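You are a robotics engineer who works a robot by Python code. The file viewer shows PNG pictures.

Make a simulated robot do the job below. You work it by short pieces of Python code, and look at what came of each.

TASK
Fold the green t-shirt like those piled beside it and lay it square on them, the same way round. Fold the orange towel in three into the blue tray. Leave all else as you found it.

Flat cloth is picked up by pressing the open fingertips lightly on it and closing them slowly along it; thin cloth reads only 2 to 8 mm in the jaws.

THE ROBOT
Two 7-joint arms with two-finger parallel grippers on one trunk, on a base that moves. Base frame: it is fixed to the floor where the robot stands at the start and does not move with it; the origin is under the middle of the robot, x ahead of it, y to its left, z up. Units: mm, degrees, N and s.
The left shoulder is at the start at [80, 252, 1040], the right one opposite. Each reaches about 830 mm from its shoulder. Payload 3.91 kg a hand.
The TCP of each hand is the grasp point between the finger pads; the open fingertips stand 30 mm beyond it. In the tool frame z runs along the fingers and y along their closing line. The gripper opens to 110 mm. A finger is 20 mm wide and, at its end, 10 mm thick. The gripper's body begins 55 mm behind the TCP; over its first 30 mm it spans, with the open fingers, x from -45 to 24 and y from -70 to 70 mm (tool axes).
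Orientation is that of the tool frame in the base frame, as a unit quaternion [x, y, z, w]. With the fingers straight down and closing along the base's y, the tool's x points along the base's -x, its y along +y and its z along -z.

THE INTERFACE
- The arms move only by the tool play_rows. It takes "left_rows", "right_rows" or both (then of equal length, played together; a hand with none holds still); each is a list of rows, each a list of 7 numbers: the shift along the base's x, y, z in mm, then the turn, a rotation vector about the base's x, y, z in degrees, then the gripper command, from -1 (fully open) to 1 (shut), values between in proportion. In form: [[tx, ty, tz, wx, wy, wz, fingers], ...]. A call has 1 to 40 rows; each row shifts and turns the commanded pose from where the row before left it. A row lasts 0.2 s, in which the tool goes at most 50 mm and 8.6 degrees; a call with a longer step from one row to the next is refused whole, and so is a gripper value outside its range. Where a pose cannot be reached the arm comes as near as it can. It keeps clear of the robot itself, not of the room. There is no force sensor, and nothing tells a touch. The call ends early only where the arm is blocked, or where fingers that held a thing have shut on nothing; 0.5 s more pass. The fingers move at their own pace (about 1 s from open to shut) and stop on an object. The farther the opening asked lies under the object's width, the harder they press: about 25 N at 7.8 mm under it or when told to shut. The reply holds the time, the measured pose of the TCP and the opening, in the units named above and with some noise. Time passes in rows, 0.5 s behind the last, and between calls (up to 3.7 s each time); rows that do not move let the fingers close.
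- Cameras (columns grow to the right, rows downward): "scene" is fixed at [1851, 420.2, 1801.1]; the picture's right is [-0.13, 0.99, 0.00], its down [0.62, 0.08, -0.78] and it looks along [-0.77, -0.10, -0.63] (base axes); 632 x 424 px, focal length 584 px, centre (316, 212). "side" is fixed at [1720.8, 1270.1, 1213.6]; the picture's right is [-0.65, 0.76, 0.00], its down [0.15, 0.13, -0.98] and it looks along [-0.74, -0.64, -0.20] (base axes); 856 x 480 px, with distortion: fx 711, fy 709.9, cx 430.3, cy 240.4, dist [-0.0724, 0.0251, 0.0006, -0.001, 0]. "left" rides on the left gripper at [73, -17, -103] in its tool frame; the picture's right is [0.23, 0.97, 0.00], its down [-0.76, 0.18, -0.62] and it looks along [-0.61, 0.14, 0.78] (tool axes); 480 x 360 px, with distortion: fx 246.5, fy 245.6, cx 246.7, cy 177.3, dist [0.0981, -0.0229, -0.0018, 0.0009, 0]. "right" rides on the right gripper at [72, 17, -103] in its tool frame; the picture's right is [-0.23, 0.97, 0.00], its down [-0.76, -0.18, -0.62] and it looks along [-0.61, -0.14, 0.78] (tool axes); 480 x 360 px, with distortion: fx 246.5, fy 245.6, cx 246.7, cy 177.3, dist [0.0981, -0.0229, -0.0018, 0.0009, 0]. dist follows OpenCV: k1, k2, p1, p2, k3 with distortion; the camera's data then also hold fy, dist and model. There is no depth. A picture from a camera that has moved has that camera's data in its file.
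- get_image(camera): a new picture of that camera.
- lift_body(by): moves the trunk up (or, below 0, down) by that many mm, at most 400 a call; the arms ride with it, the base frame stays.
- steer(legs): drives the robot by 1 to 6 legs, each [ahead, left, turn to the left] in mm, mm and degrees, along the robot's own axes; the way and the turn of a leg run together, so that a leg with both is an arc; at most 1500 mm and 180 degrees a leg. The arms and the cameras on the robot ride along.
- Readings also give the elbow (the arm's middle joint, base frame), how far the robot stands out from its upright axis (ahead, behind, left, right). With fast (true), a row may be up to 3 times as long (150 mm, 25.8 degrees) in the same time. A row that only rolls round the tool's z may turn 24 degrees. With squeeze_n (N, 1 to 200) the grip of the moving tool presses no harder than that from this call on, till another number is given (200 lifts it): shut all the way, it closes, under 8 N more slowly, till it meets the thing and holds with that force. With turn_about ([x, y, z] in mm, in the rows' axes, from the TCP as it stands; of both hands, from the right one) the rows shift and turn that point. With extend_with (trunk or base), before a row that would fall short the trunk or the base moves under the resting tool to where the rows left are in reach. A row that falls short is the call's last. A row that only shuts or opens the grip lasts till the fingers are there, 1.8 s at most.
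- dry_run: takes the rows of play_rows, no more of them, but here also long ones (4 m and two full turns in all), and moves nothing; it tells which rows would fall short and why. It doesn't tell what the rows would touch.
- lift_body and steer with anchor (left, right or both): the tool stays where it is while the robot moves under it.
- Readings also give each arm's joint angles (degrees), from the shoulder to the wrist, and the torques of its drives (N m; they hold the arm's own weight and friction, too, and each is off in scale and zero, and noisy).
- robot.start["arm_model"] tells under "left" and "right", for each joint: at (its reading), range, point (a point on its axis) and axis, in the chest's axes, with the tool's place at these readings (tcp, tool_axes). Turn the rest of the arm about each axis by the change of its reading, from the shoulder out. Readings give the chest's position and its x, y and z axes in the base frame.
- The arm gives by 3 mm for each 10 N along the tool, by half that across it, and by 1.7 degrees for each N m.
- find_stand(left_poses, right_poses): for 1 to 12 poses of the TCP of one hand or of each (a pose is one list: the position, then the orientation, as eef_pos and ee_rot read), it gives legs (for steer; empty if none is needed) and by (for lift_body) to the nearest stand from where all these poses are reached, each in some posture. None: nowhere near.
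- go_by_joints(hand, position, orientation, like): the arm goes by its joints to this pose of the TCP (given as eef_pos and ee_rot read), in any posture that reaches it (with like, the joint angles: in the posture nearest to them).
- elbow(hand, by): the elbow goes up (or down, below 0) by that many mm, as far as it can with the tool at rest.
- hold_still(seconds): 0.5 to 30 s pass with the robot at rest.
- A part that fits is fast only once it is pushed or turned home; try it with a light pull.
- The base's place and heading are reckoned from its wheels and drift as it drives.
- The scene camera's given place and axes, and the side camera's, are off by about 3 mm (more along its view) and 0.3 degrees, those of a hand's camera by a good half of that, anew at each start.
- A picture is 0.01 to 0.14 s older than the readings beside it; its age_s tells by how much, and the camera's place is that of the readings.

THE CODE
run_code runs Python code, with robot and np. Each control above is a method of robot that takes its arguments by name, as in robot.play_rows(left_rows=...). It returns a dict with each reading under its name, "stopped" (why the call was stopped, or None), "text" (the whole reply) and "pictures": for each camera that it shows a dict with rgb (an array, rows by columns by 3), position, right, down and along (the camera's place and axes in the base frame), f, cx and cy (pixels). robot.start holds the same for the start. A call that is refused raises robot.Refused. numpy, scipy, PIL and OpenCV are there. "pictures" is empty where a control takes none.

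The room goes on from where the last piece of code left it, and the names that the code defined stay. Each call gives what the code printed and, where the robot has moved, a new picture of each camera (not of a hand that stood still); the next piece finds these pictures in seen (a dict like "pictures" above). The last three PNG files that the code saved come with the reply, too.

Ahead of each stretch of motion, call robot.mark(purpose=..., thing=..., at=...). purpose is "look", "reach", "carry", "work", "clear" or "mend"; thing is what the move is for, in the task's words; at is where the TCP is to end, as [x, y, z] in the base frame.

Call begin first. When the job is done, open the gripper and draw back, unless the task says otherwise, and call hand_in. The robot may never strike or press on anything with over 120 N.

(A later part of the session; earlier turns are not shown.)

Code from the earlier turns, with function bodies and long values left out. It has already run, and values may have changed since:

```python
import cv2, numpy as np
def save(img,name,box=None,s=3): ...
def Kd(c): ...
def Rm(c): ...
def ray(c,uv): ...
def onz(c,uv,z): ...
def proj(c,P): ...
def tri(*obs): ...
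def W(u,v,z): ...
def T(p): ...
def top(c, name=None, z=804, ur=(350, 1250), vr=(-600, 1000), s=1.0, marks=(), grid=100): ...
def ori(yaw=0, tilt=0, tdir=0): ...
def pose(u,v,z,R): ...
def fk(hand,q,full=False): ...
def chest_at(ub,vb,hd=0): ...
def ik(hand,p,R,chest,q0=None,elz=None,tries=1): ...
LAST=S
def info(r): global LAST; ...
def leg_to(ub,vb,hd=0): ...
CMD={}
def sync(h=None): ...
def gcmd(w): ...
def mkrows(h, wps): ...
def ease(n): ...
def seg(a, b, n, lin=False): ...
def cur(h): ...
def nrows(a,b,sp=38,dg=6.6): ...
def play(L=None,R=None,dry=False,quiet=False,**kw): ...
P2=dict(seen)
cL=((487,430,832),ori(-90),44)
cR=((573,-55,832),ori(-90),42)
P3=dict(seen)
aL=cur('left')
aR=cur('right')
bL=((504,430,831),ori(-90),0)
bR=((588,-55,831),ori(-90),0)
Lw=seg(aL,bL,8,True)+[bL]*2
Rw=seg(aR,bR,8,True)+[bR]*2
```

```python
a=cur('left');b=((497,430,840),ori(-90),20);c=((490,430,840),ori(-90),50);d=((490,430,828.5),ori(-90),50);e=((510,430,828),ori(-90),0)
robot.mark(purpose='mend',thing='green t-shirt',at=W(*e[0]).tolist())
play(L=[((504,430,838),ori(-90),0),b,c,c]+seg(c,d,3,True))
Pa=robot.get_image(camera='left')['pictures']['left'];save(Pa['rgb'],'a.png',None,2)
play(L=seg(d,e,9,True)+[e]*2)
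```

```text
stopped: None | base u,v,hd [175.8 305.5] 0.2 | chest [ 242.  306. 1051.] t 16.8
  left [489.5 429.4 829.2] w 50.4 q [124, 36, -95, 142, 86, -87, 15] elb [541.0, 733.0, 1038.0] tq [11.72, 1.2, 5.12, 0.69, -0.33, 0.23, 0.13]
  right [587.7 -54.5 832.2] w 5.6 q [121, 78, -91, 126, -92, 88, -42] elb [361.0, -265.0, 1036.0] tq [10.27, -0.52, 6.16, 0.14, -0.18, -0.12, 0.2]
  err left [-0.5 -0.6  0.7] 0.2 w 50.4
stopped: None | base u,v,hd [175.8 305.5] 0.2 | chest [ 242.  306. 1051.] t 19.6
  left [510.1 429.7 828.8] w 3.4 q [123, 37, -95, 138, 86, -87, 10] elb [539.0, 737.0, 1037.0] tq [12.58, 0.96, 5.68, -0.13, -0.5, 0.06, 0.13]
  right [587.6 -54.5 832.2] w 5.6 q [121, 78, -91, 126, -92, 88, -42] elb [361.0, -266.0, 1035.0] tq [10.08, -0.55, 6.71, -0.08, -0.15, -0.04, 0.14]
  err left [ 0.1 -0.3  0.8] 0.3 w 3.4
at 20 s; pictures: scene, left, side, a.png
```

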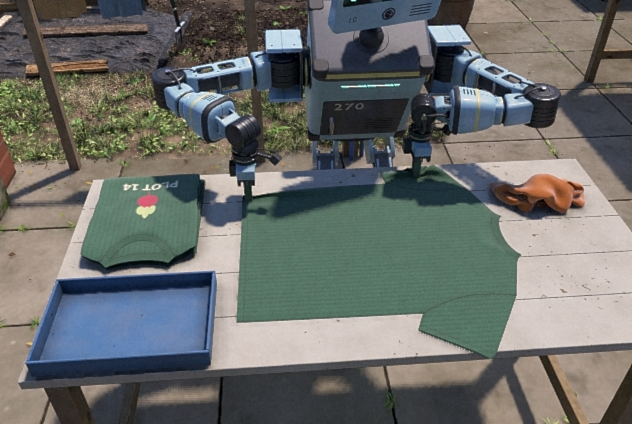

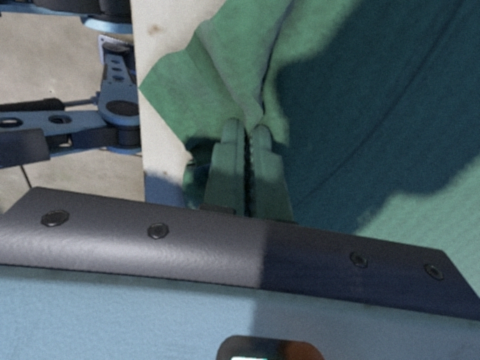

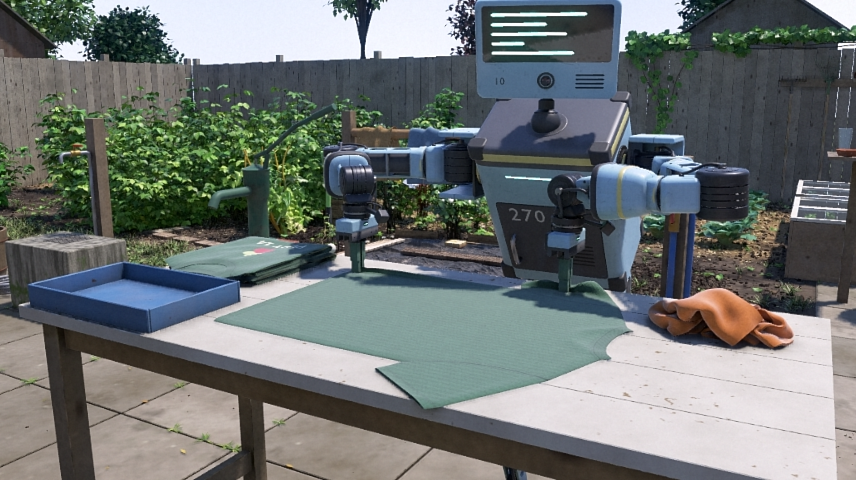

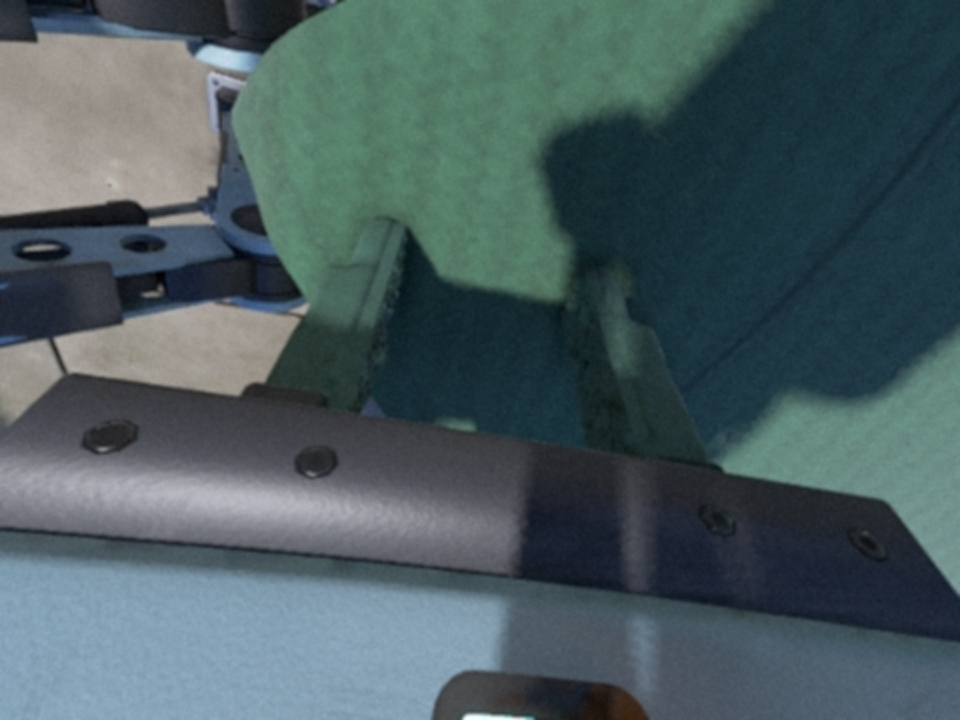

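```python
OFF=np.array([-8.,9.,0.])
def fix(c):
    c=dict(c);c['position']=np.array(c['position'])+W(*OFF);return c
def snap(cam): return robot.get_image(camera=cam)['pictures'][cam]
def avg(cam,n=4):
    ps=[snap(cam) for i in range(n)];c=dict(ps[0]);c['rgb']=np.mean([p['rgb'] for p in ps],0).astype(np.uint8);return c
top(fix(avg('scene')),'a.png',z=803,ur=(400,1200),vr=(-200,700),s=1.4,grid=50)
```

```text
at 21 s; pictures: a.png
```

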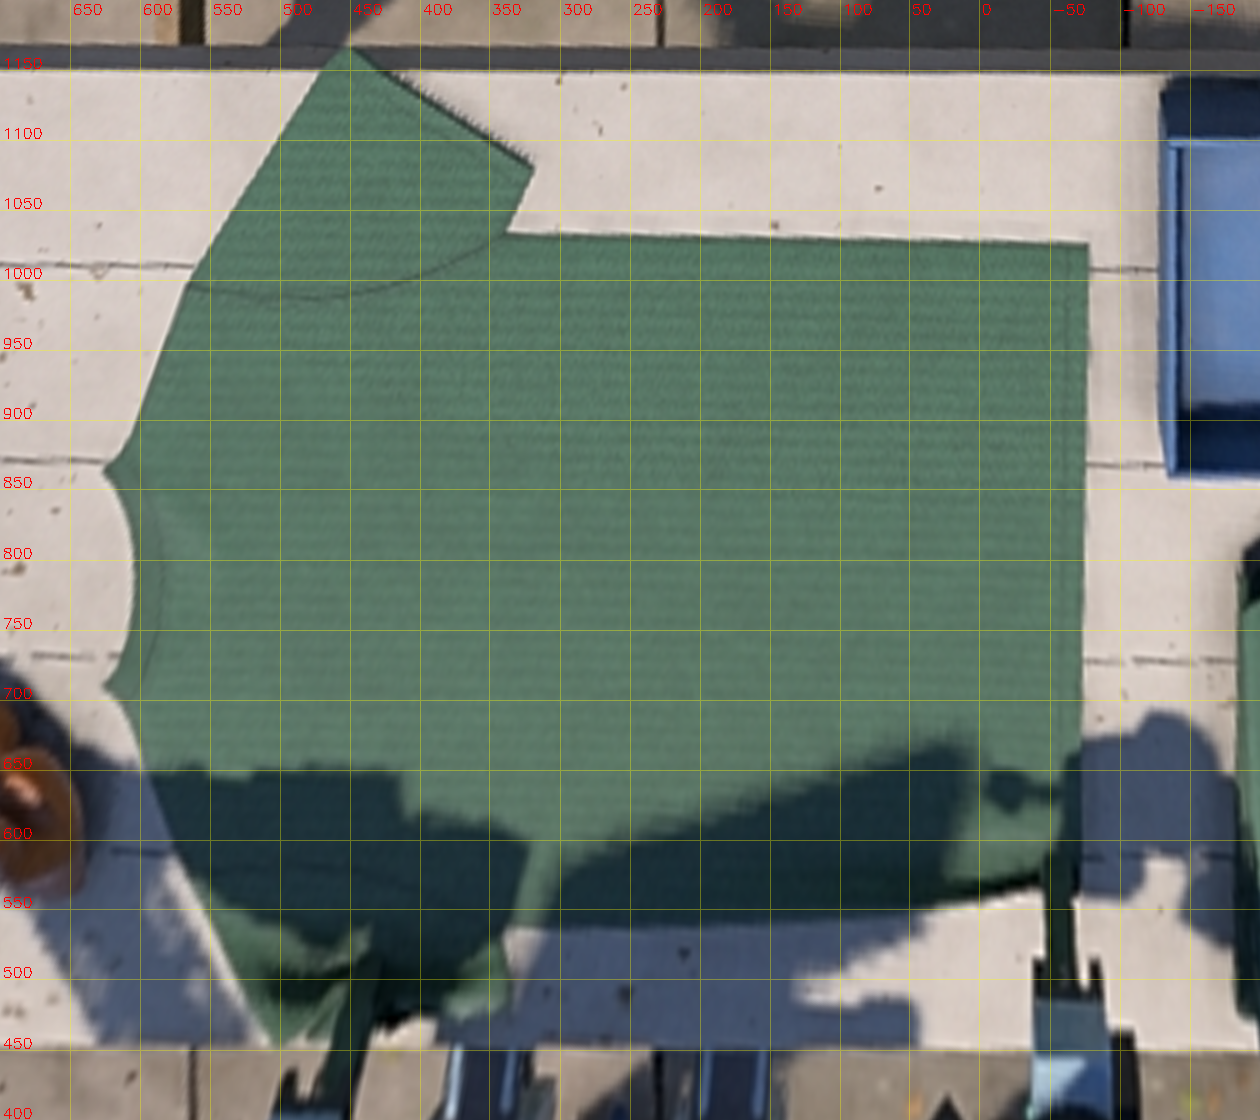

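```python
def tcp(tip,R): return np.array(tip,float)-30*T(R.apply([0,0,1]))
def tipof(h): return T(CMD[h][0])+30*T(CMD[h][1].apply([0,0,1]))
def arc(p0,p1,hgt,Rf,n,s0=0,s1=1,pw=0.8):
    out=[]
    for s in s0+(s1-s0)*np.linspace(0,1,n+1)[1:]:
        k=(1-np.cos(np.pi*s))/2*0.6+0.4*s
        p=np.array(p0,float)*(1-k)+np.array(p1,float)*k; p[2]+=hgt*np.sin(np.pi*s)**pw if s<1 else 0
        R=Rf(s); out.append((tcp(p,R),R,None))
    return out
l0,r0=tipof('left'),tipof('right')
l1=(780,430,816);r1=(694,-57,816)
fL=lambda s:ori(-90,-22*s);fR=lambda s:ori(-90,-40*s)
Lw=arc(l0,l1,108,fL,20);Rw=arc(r0,r1,40,fR,20)
if play(Lw,Rw,dry=True):
    robot.mark(purpose='work',thing='green t-shirt',at=W(*Lw[-1][0]).tolist())
    play(Lw[:12],Rw[:12])
    save(snap('side')['rgb'],'a.png',(300,170,680,350),4)
```

```text
dry: every row is in reach {'left_rows': (np.float64(25.9), np.float64(1.1), 20), 'right_rows': (np.float64(10.1), np.float64(2.0), 20)}
stopped: None | base u,v,hd [175.8 305.5] 0.2 | chest [ 242.  306. 1050.] t 23.5
  left [687.8 429.6 943. ] w 3.4 q [132, 27, -87, 89, 109, -103, -26] elb [562.0, 685.0, 1086.0] tq [17.65, 0.81, 7.47, -1.35, -0.13, 0.03, 0.08]
  right [666.8 -55.1 876.3] w 5.3 q [129, 56, -96, 90, -73, 108, -54] elb [474.0, -204.0, 1057.0] tq [17.25, -2.28, 7.08, -0.28, 0.18, 0.28, 0.23]
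  err left [ 0.1 -0.4  0.7] 0.2 w 3.4
  err right [-0.4  1.2 -0. ] 0.2 w 5.3
at 24 s; pictures: scene, right, left, side, a.png
```

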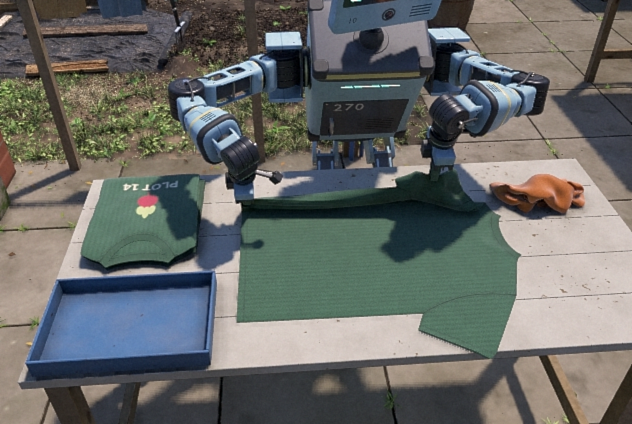

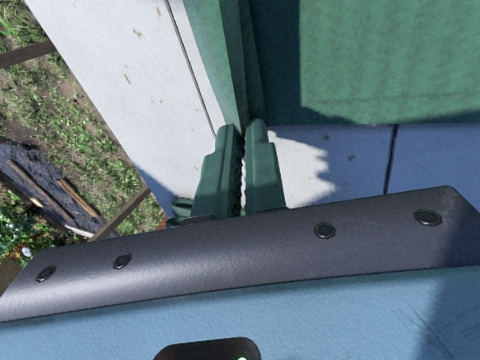

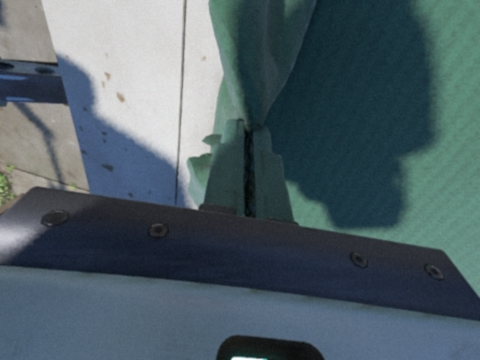

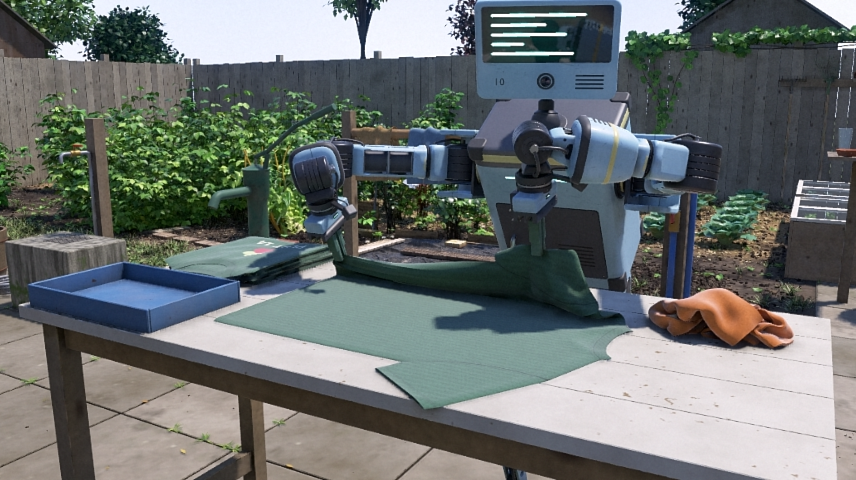

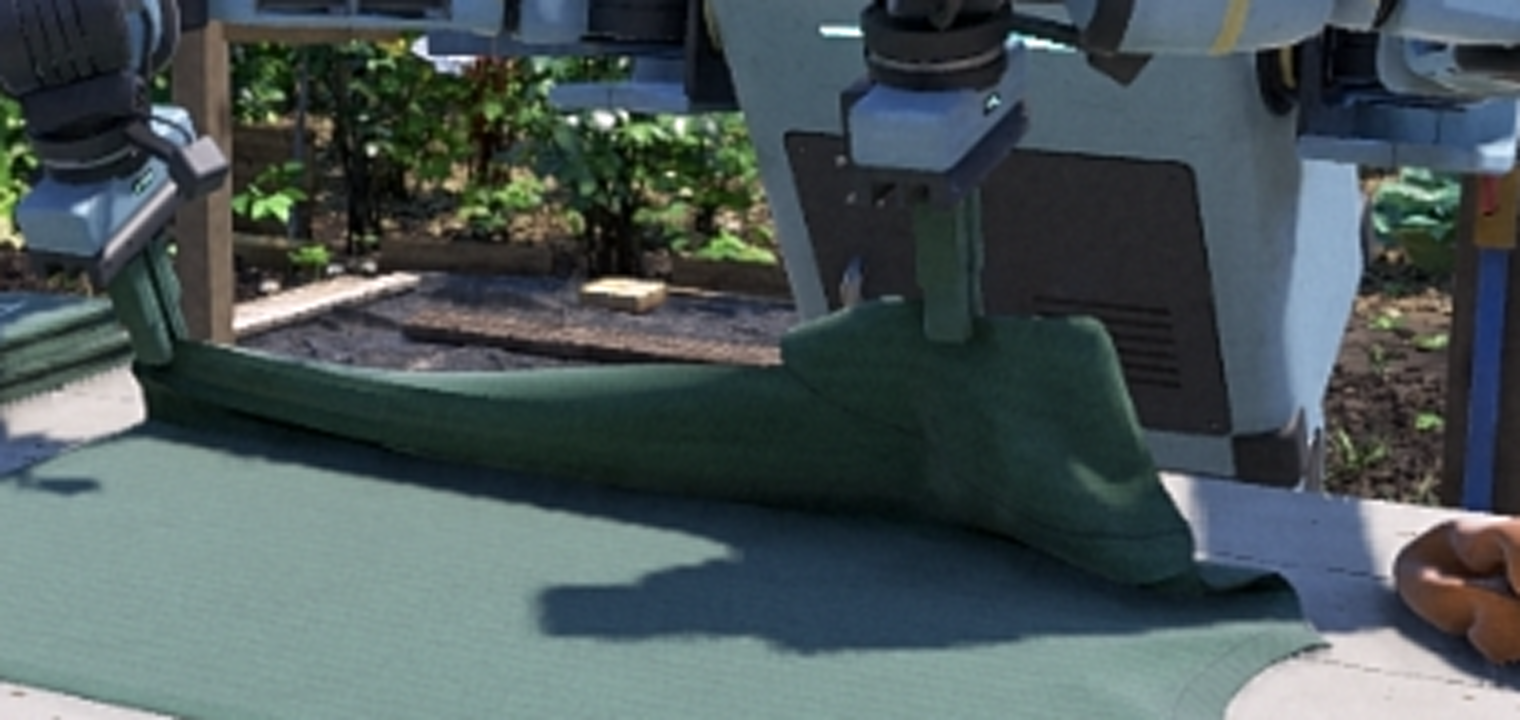

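```python
play(Lw[12:],Rw[12:])
def views(ur=(400,1200),vr=(-200,700),z=806,box=(280,190,680,400)):
    top(fix(avg('scene',3)),'a.png',z=z,ur=ur,vr=vr,s=1.3,grid=50)
    save(avg('side',2)['rgb'],'b.png',box,1500/(box[2]-box[0]))
views()
```

```text
stopped: None | base u,v,hd [175.8 305.5] 0.2 | chest [ 242.  306. 1051.] t 26.6
  left [791.4 430.1 843.6] w 3.4 q [122, 8, -92, 42, 104, -106, -55] elb [591.0, 576.0, 1033.0] tq [21.47, 1.18, 4.71, -0.24, -0.15, -0.14, 0.17]
  right [712.7 -55.9 839.3] w 5.3 q [130, 37, -116, 59, -61, 112, -71] elb [543.0, -124.0, 1060.0] tq [20.51, -1.75, 5.99, -1.2, 0.09, 0.54, 0.23]
  err left [ 0.1  0.1 -0.2] 0.3 w 3.4
  err right [-0.6  1.1  0.3] 0.4 w 5.3
at 27 s; pictures: scene, right, left, side, a.png, b.png
```

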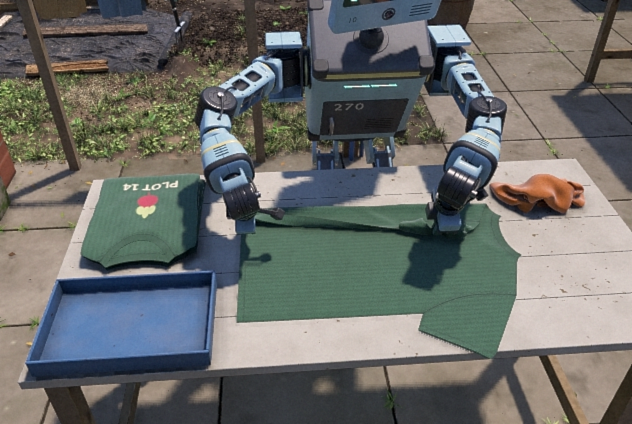

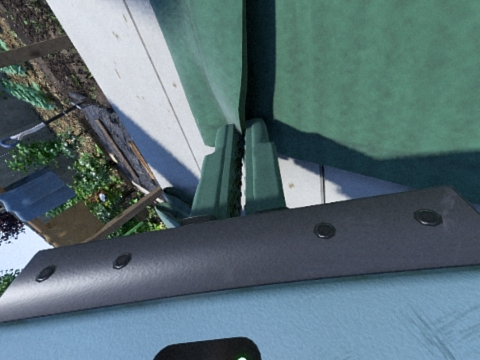

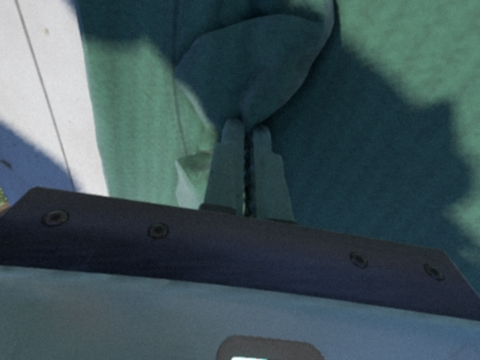

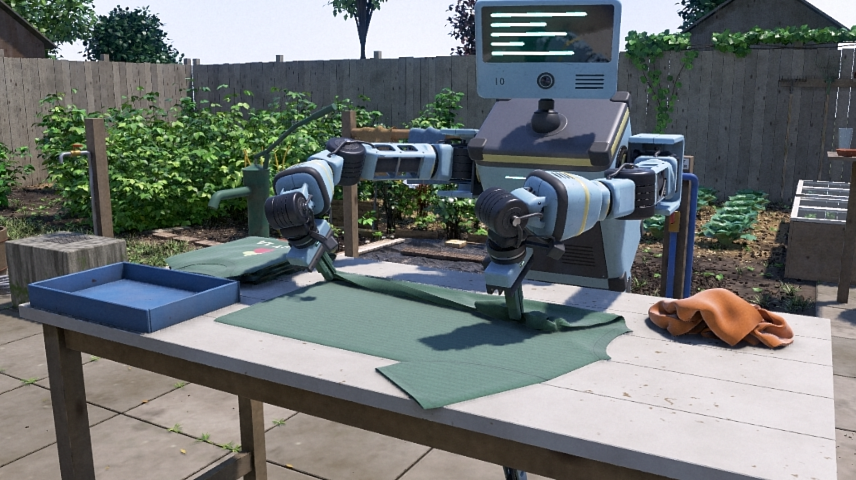

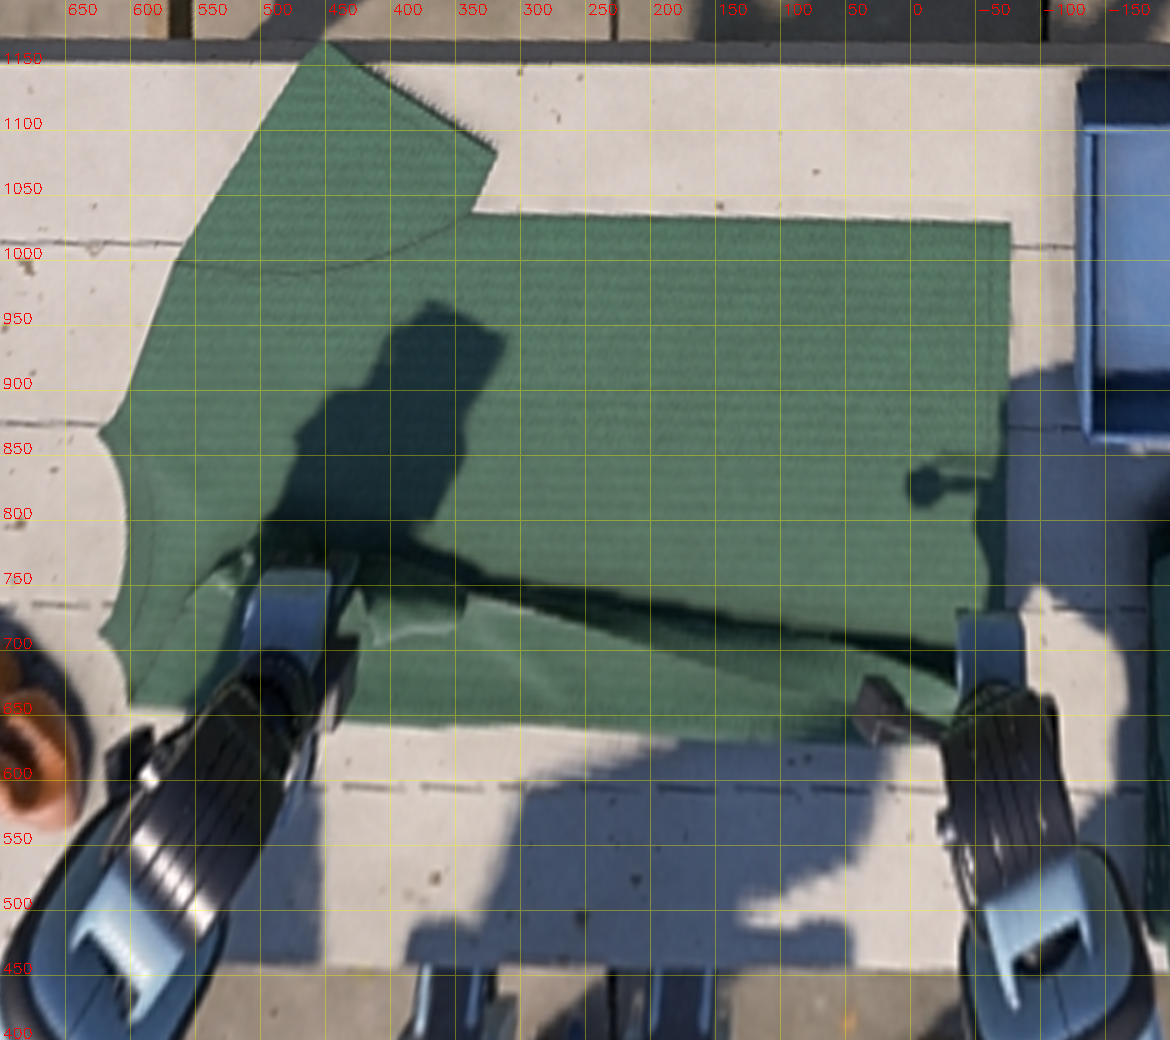

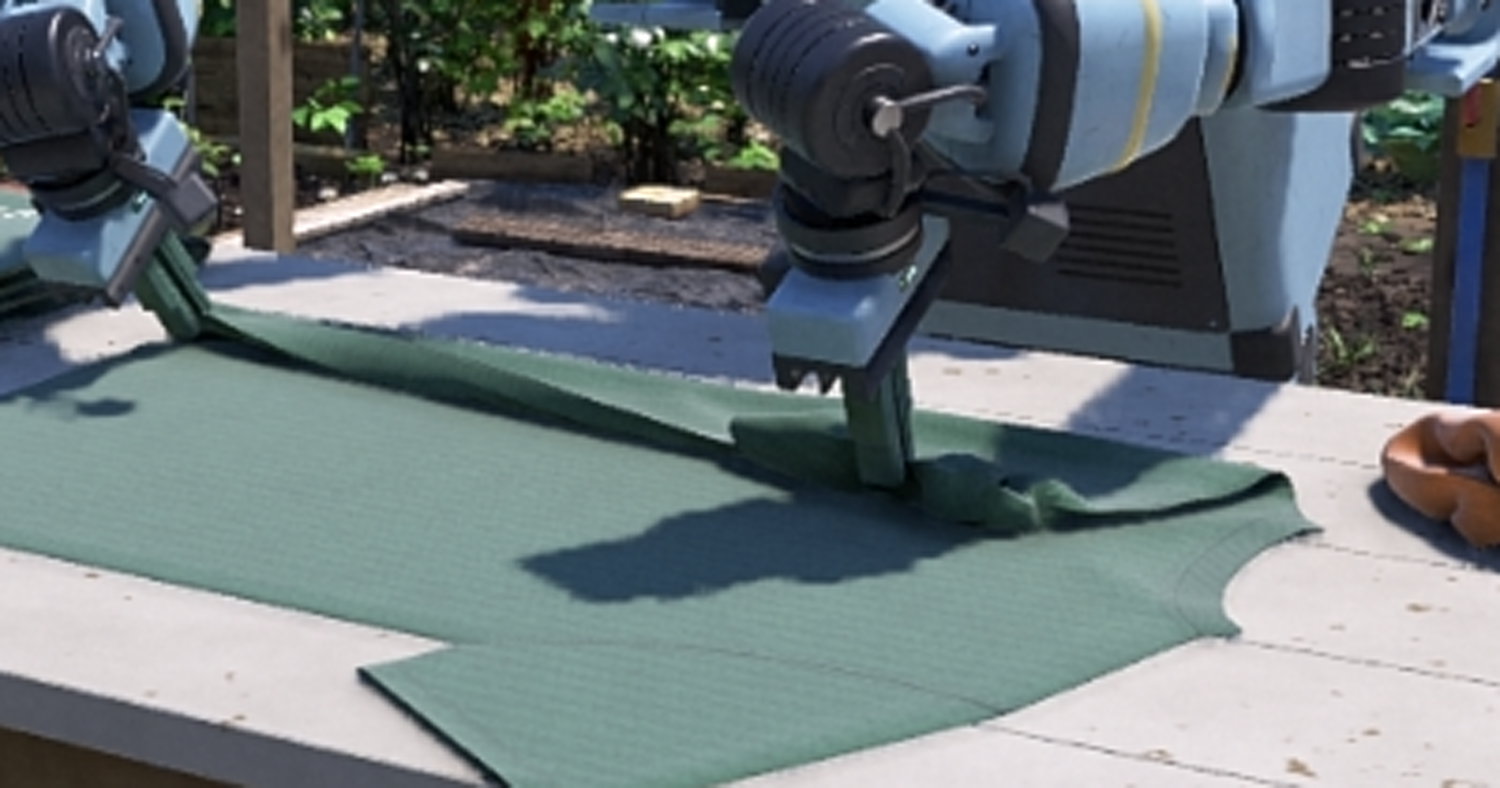

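```python
def K(tip,R,w=None): return (tcp(tip,R),R,w)
def path(h,keys,lin=True):
    out=[];a=cur(h)
    for k,n in keys:
        if k[2] is None: k=(k[0],k[1],a[2])
        out+=seg(a,k,n,lin);a=k
    return out
L1=path('left',[(K((785,430,816),ori(-90,-20)),3)]);R1=path('right',[(K((721,-57,816),ori(-90,-32)),3)])
if play(L1,R1,dry=True): play(L1,R1,quiet=True)
L2=path('left',[(K((790,430,819),ori(-90,-16),26),2),(K((840,430,814),ori(-90,0)),4),(K((895,430,818),ori(-90,14)),4),(K((890,430,900),ori(-90,20)),3)])
R2=path('right',[(K((724,-57,819),ori(-90,-27),24),2),(K((750,-57,814),ori(-90,-8)),4),(K((790,-57,812),ori(-90,0)),4),(K((800,-57,900),ori(-90,5)),3)])
if play(L2,R2,dry=True):
    robot.mark(purpose='clear',thing='green t-shirt',at=W(*L2[-1][0]).tolist())
    play(L2,R2);views()
```

```text
dry: every row is in reach {'left_rows': (np.float64(1.3), np.float64(0.7), 3), 'right_rows': (np.float64(7.9), np.float64(2.7), 3)}
  err left [-0.1  0.4 -0.2] 0.4 w 3.4
  err right [0.5 0.6 0.3] 0.4 w 5.3
dry: every row is in reach {'left_rows': (np.float64(27.2), np.float64(4.0), 13), 'right_rows': (np.float64(29.4), np.float64(4.8), 13)}
stopped: None | base u,v,hd [175.8 305.5] 0.2 | chest [ 242.  306. 1052.] t 31.0
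  left [880.4 430.3 928.1] w 26.3 q [132, 17, -94, 63, 84, -79, -44] elb [580.0, 628.0, 1090.0] tq [20.99, 0.56, 7.01, -1.58, -0.42, 0.29, 0.07]
  right [797.9 -56.5 930.3] w 24.4 q [144, 48, -109, 77, -78, 85, -63] elb [495.0, -173.0, 1116.0] tq [19.34, -4.89, 7.62, -2.3, -0.13, -0.27, 0.18]
  err left [ 0.7  0.3 -0.1] 0.3 w 26.3
  err right [0.5 0.5 0.4] 0.3 w 24.4
at 31 s; pictures: scene, right, left, side, a.png, b.png
```

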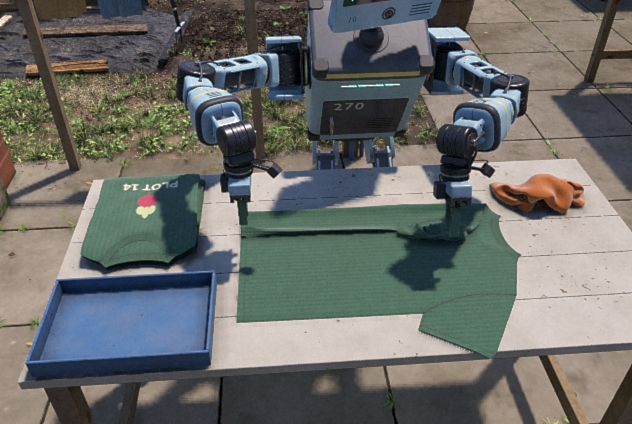

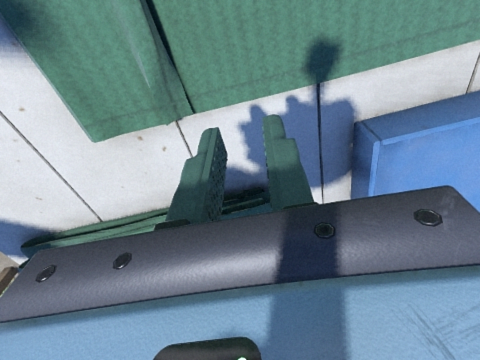

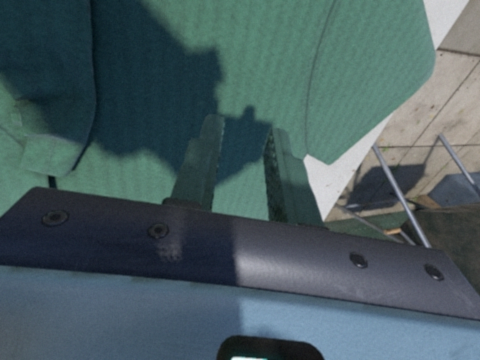

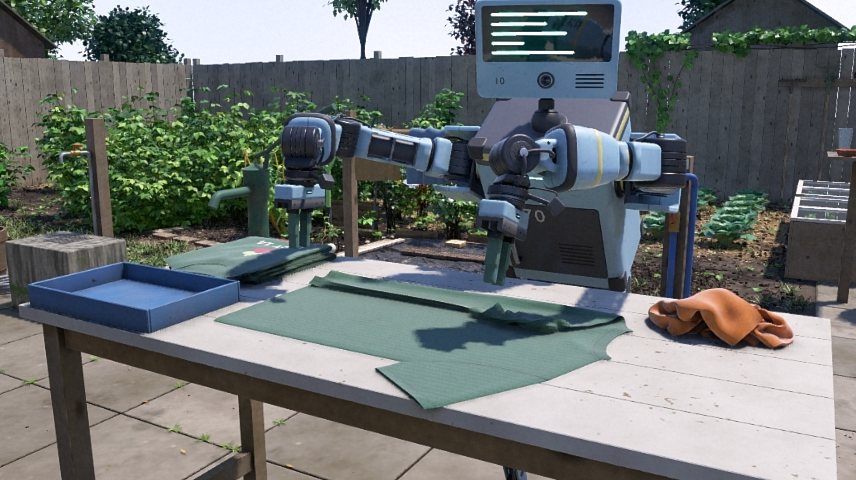

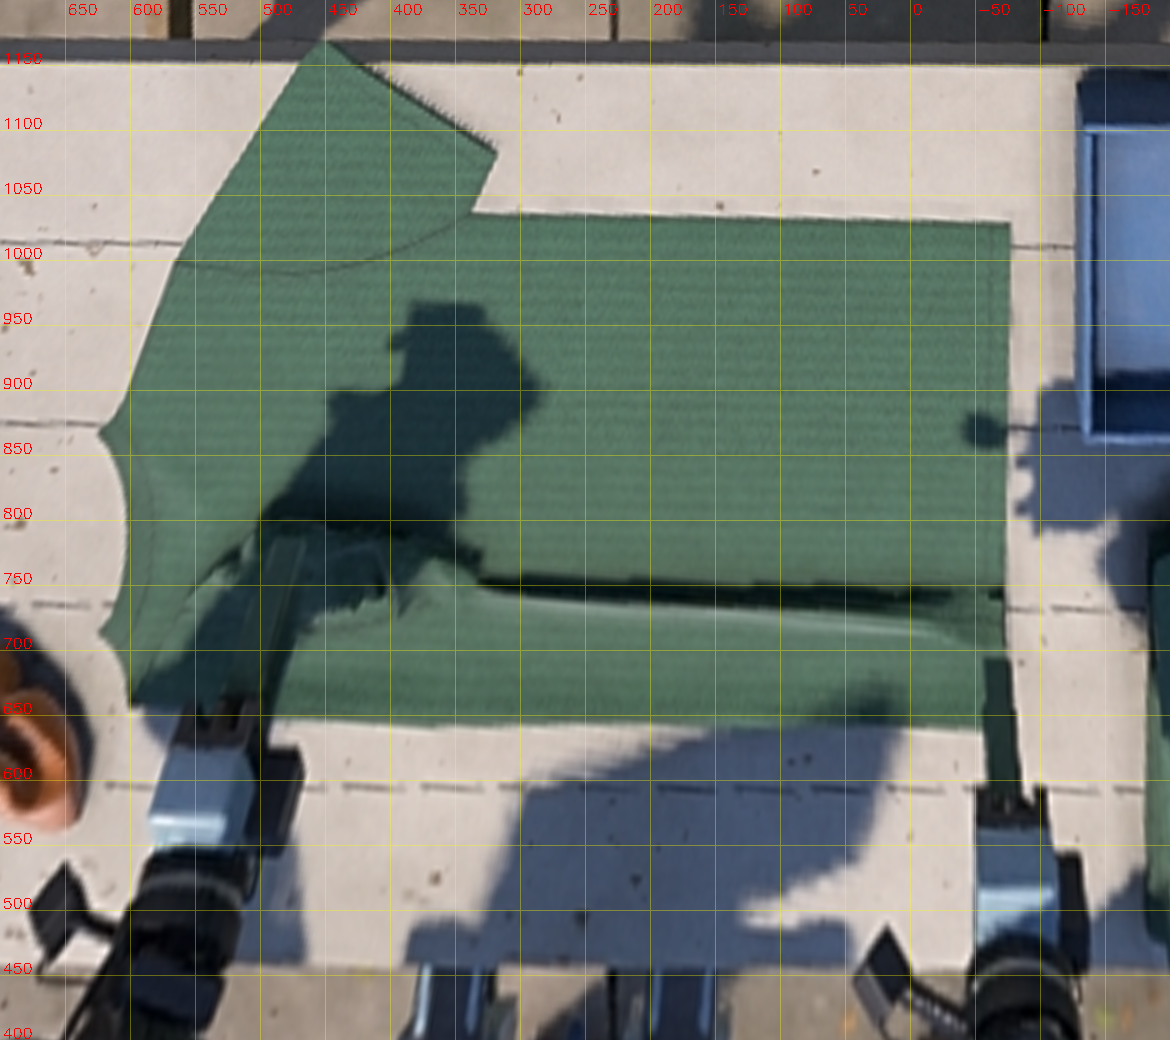

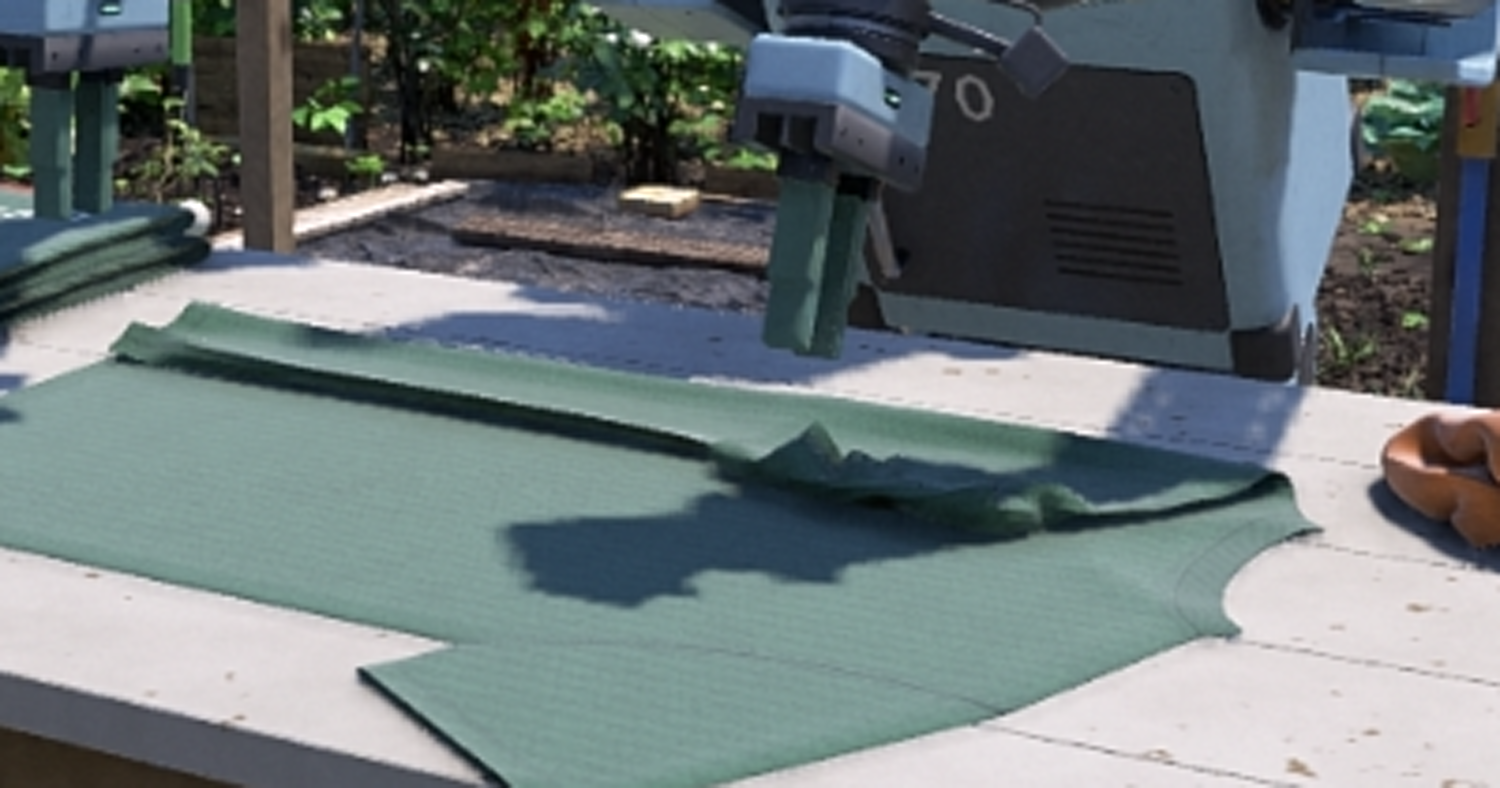

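```python
P4=dict(seen)
save(avg('scene',4)['rgb'],'a.png',(380,190,520,270),10)
save(avg('side',4)['rgb'],'b.png',(450,285,640,350),8)
save(cv2.convertScaleAbs(avg('left',3)['rgb'],alpha=1.8),'c.png',(0,0,240,200),5)
```

```text
at 31 s; pictures: a.png, b.png, c.png
```

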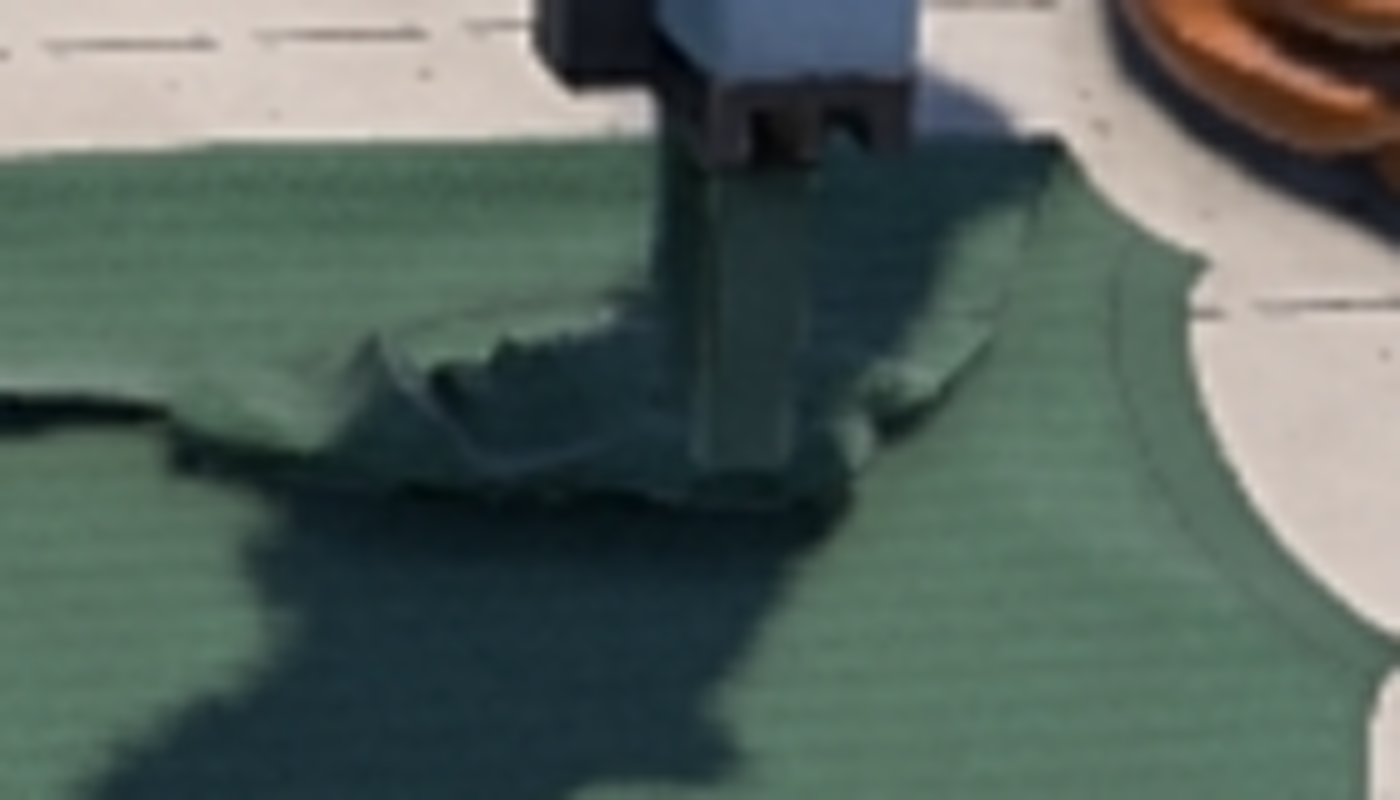

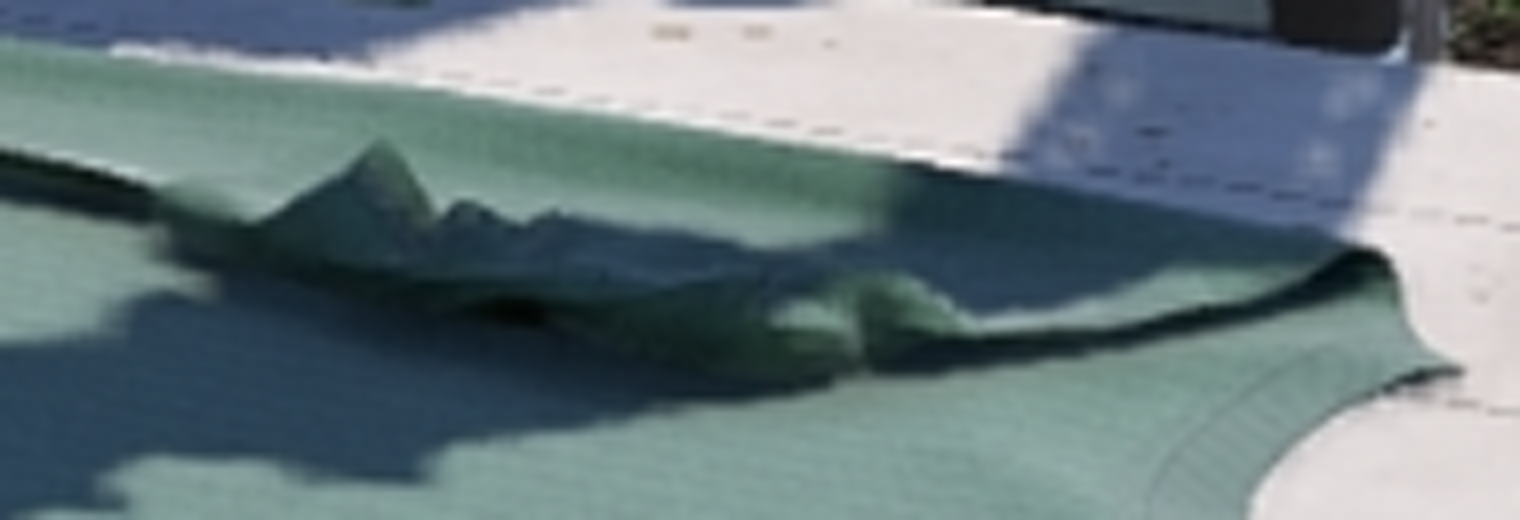

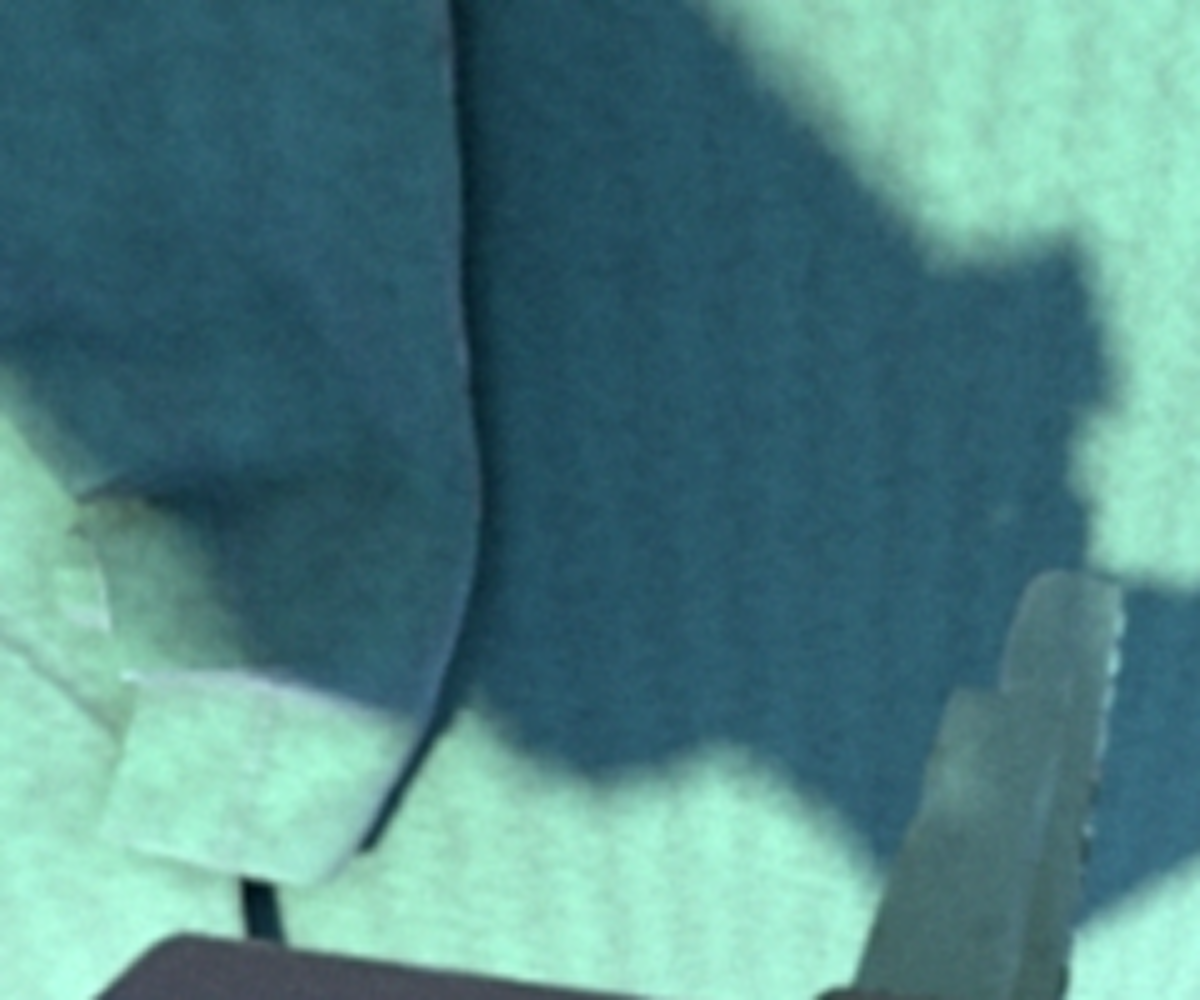

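```python
print('handle',T(tri((P4['scene'],(331,128)),(P4['side'],(545,276)))[0]))
ch=chest_at(350,100)
RL0=ori(-140,28,40)
q=LAST['left_joint angles']
for tip,R in [((1121,407,806),RL0),((920,410,960),ori(-100,35,35)),((830,410,930),ori(-80,40,30))]:
    q,e,el=ik('left',W(*tcp(tip,R)),R,ch,q,elz=1060);print(q.round(),round(e,1),el.round())
ch=chest_at(230,130)
for tip,R in [((830,410,930),ori(-80,40,30)),((735,410,825),ori(-60,50,30))]:
    q,e,el=ik('left',W(*tcp(tip,R)),R,ch,q,elz=1060);print(q.round(),round(e,1),el.round())
robot.mark(purpose='reach',thing='green t-shirt',at=W(1110,400,890).tolist())
r=robot.steer(legs=[leg_to(348,100)]);info(r);sync()
```

```text
handle [ 72.95024879 223.83900733 713.5       ]
[ 127.   19. -110.   45.   79.  -68. -108.] 0.0 [ 753.  437. 1051.]
[ 128.   51.  -78.  114.   63. -106.  -45.] 0.0 [ 661.  594. 1065.]
[ 129.   61.  -84.  138.   61. -106.  -10.] 0.0 [ 615.  632. 1063.]
[128.  47. -85. 113.  56. -99. -19.] 0.0 [ 558.  607. 1062.]
[ 130.   49. -114.  136.   36.  -99.   31.] 0.0 [ 548.  618. 1057.]
stopped: None | base u,v,hd [352.3  96.5] 0.8 | chest [ 419.   97. 1052.] t 33.8
  left [1057.2  222.3  927.8] w 26.3 q [132, 17, -94, 63, 84, -79, -44] elb [757.0, 420.0, 1090.0] tq [20.89, 0.91, 6.65, -1.45, -0.49, 0.38, 0.12]
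  right [ 974.6 -263.5  929.5] w 24.4 q [144, 48, -109, 77, -78, 85, -62] elb [672.0, -381.0, 1116.0] tq [19.8, -4.08, 7.38, -1.93, -0.05, -0.09, 0.12]
at 34 s; pictures: scene, right, left, side
```

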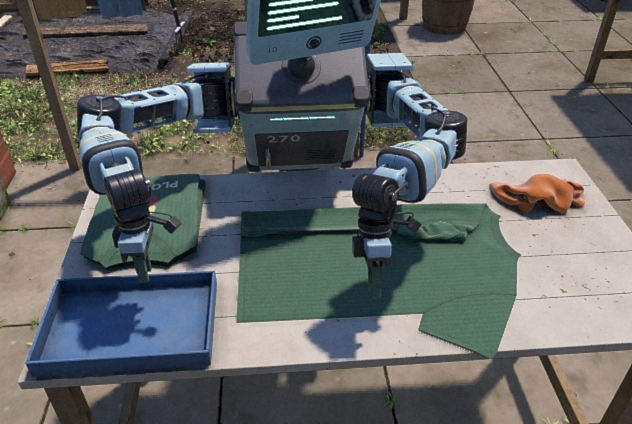

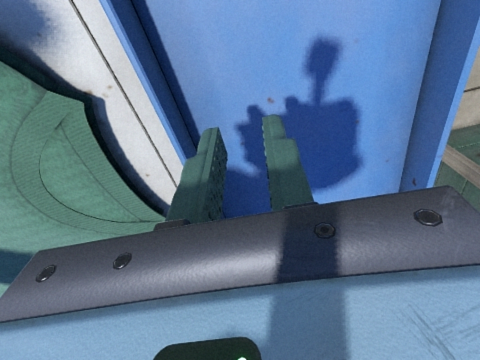

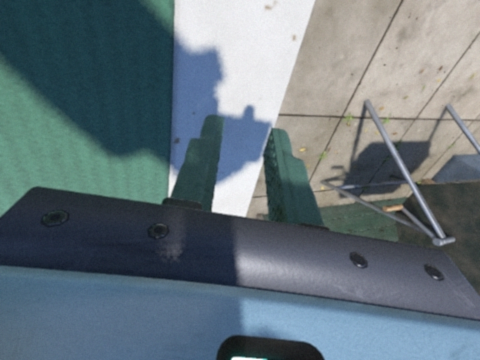

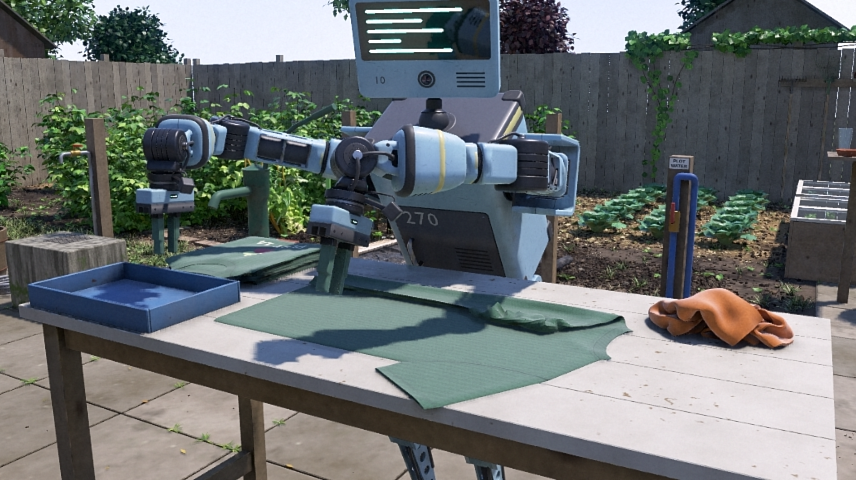

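```python
P5=dict(seen)
Lw=path('left',[(K((1112,400,850),RL0,40),9)],False);Rw=path('right',[(K((998,-58,850),ori(-90),38),9)],False)
if play(Lw,Rw,dry=True):
    play(Lw,Rw)
    top(snap('right'),'a.png',z=803,ur=(880,1180),vr=(-200,100),s=3,grid=50)
    top(snap('left'),'b.png',z=802,ur=(950,1250),vr=(250,550),s=3,grid=50)
```

```text
dry: every row is in reach {'left_rows': (np.float64(25.2), np.float64(7.7), 9), 'right_rows': (np.float64(29.5), np.float64(0.7), 9)}
stopped: None | base u,v,hd [352.3  96.4] 0.8 | chest [ 419.   97. 1053.] t 36.1
  left [1100.5  390.8  876.6] w 40.3 q [130, 23, -104, 53, 74, -75, -106] elb [749.0, 455.0, 1069.0] tq [22.13, 0.94, 5.55, -1.42, -0.8, 0.25, 0.19]
  right [997.6 -57.8 880.1] w 37.2 q [135, 21, -106, 66, -75, 83, -47] elb [754.0, -246.0, 1098.0] tq [21.96, -1.15, 6.83, -1.65, -0.14, -0.11, 0.24]
  err left [-0.7 -0.2  0.1] 0.2 w 40.3
  err right [-0.4  0.2  0.1] 0.3 w 37.2
at 36 s; pictures: scene, right, left, side, a.png, b.png
```

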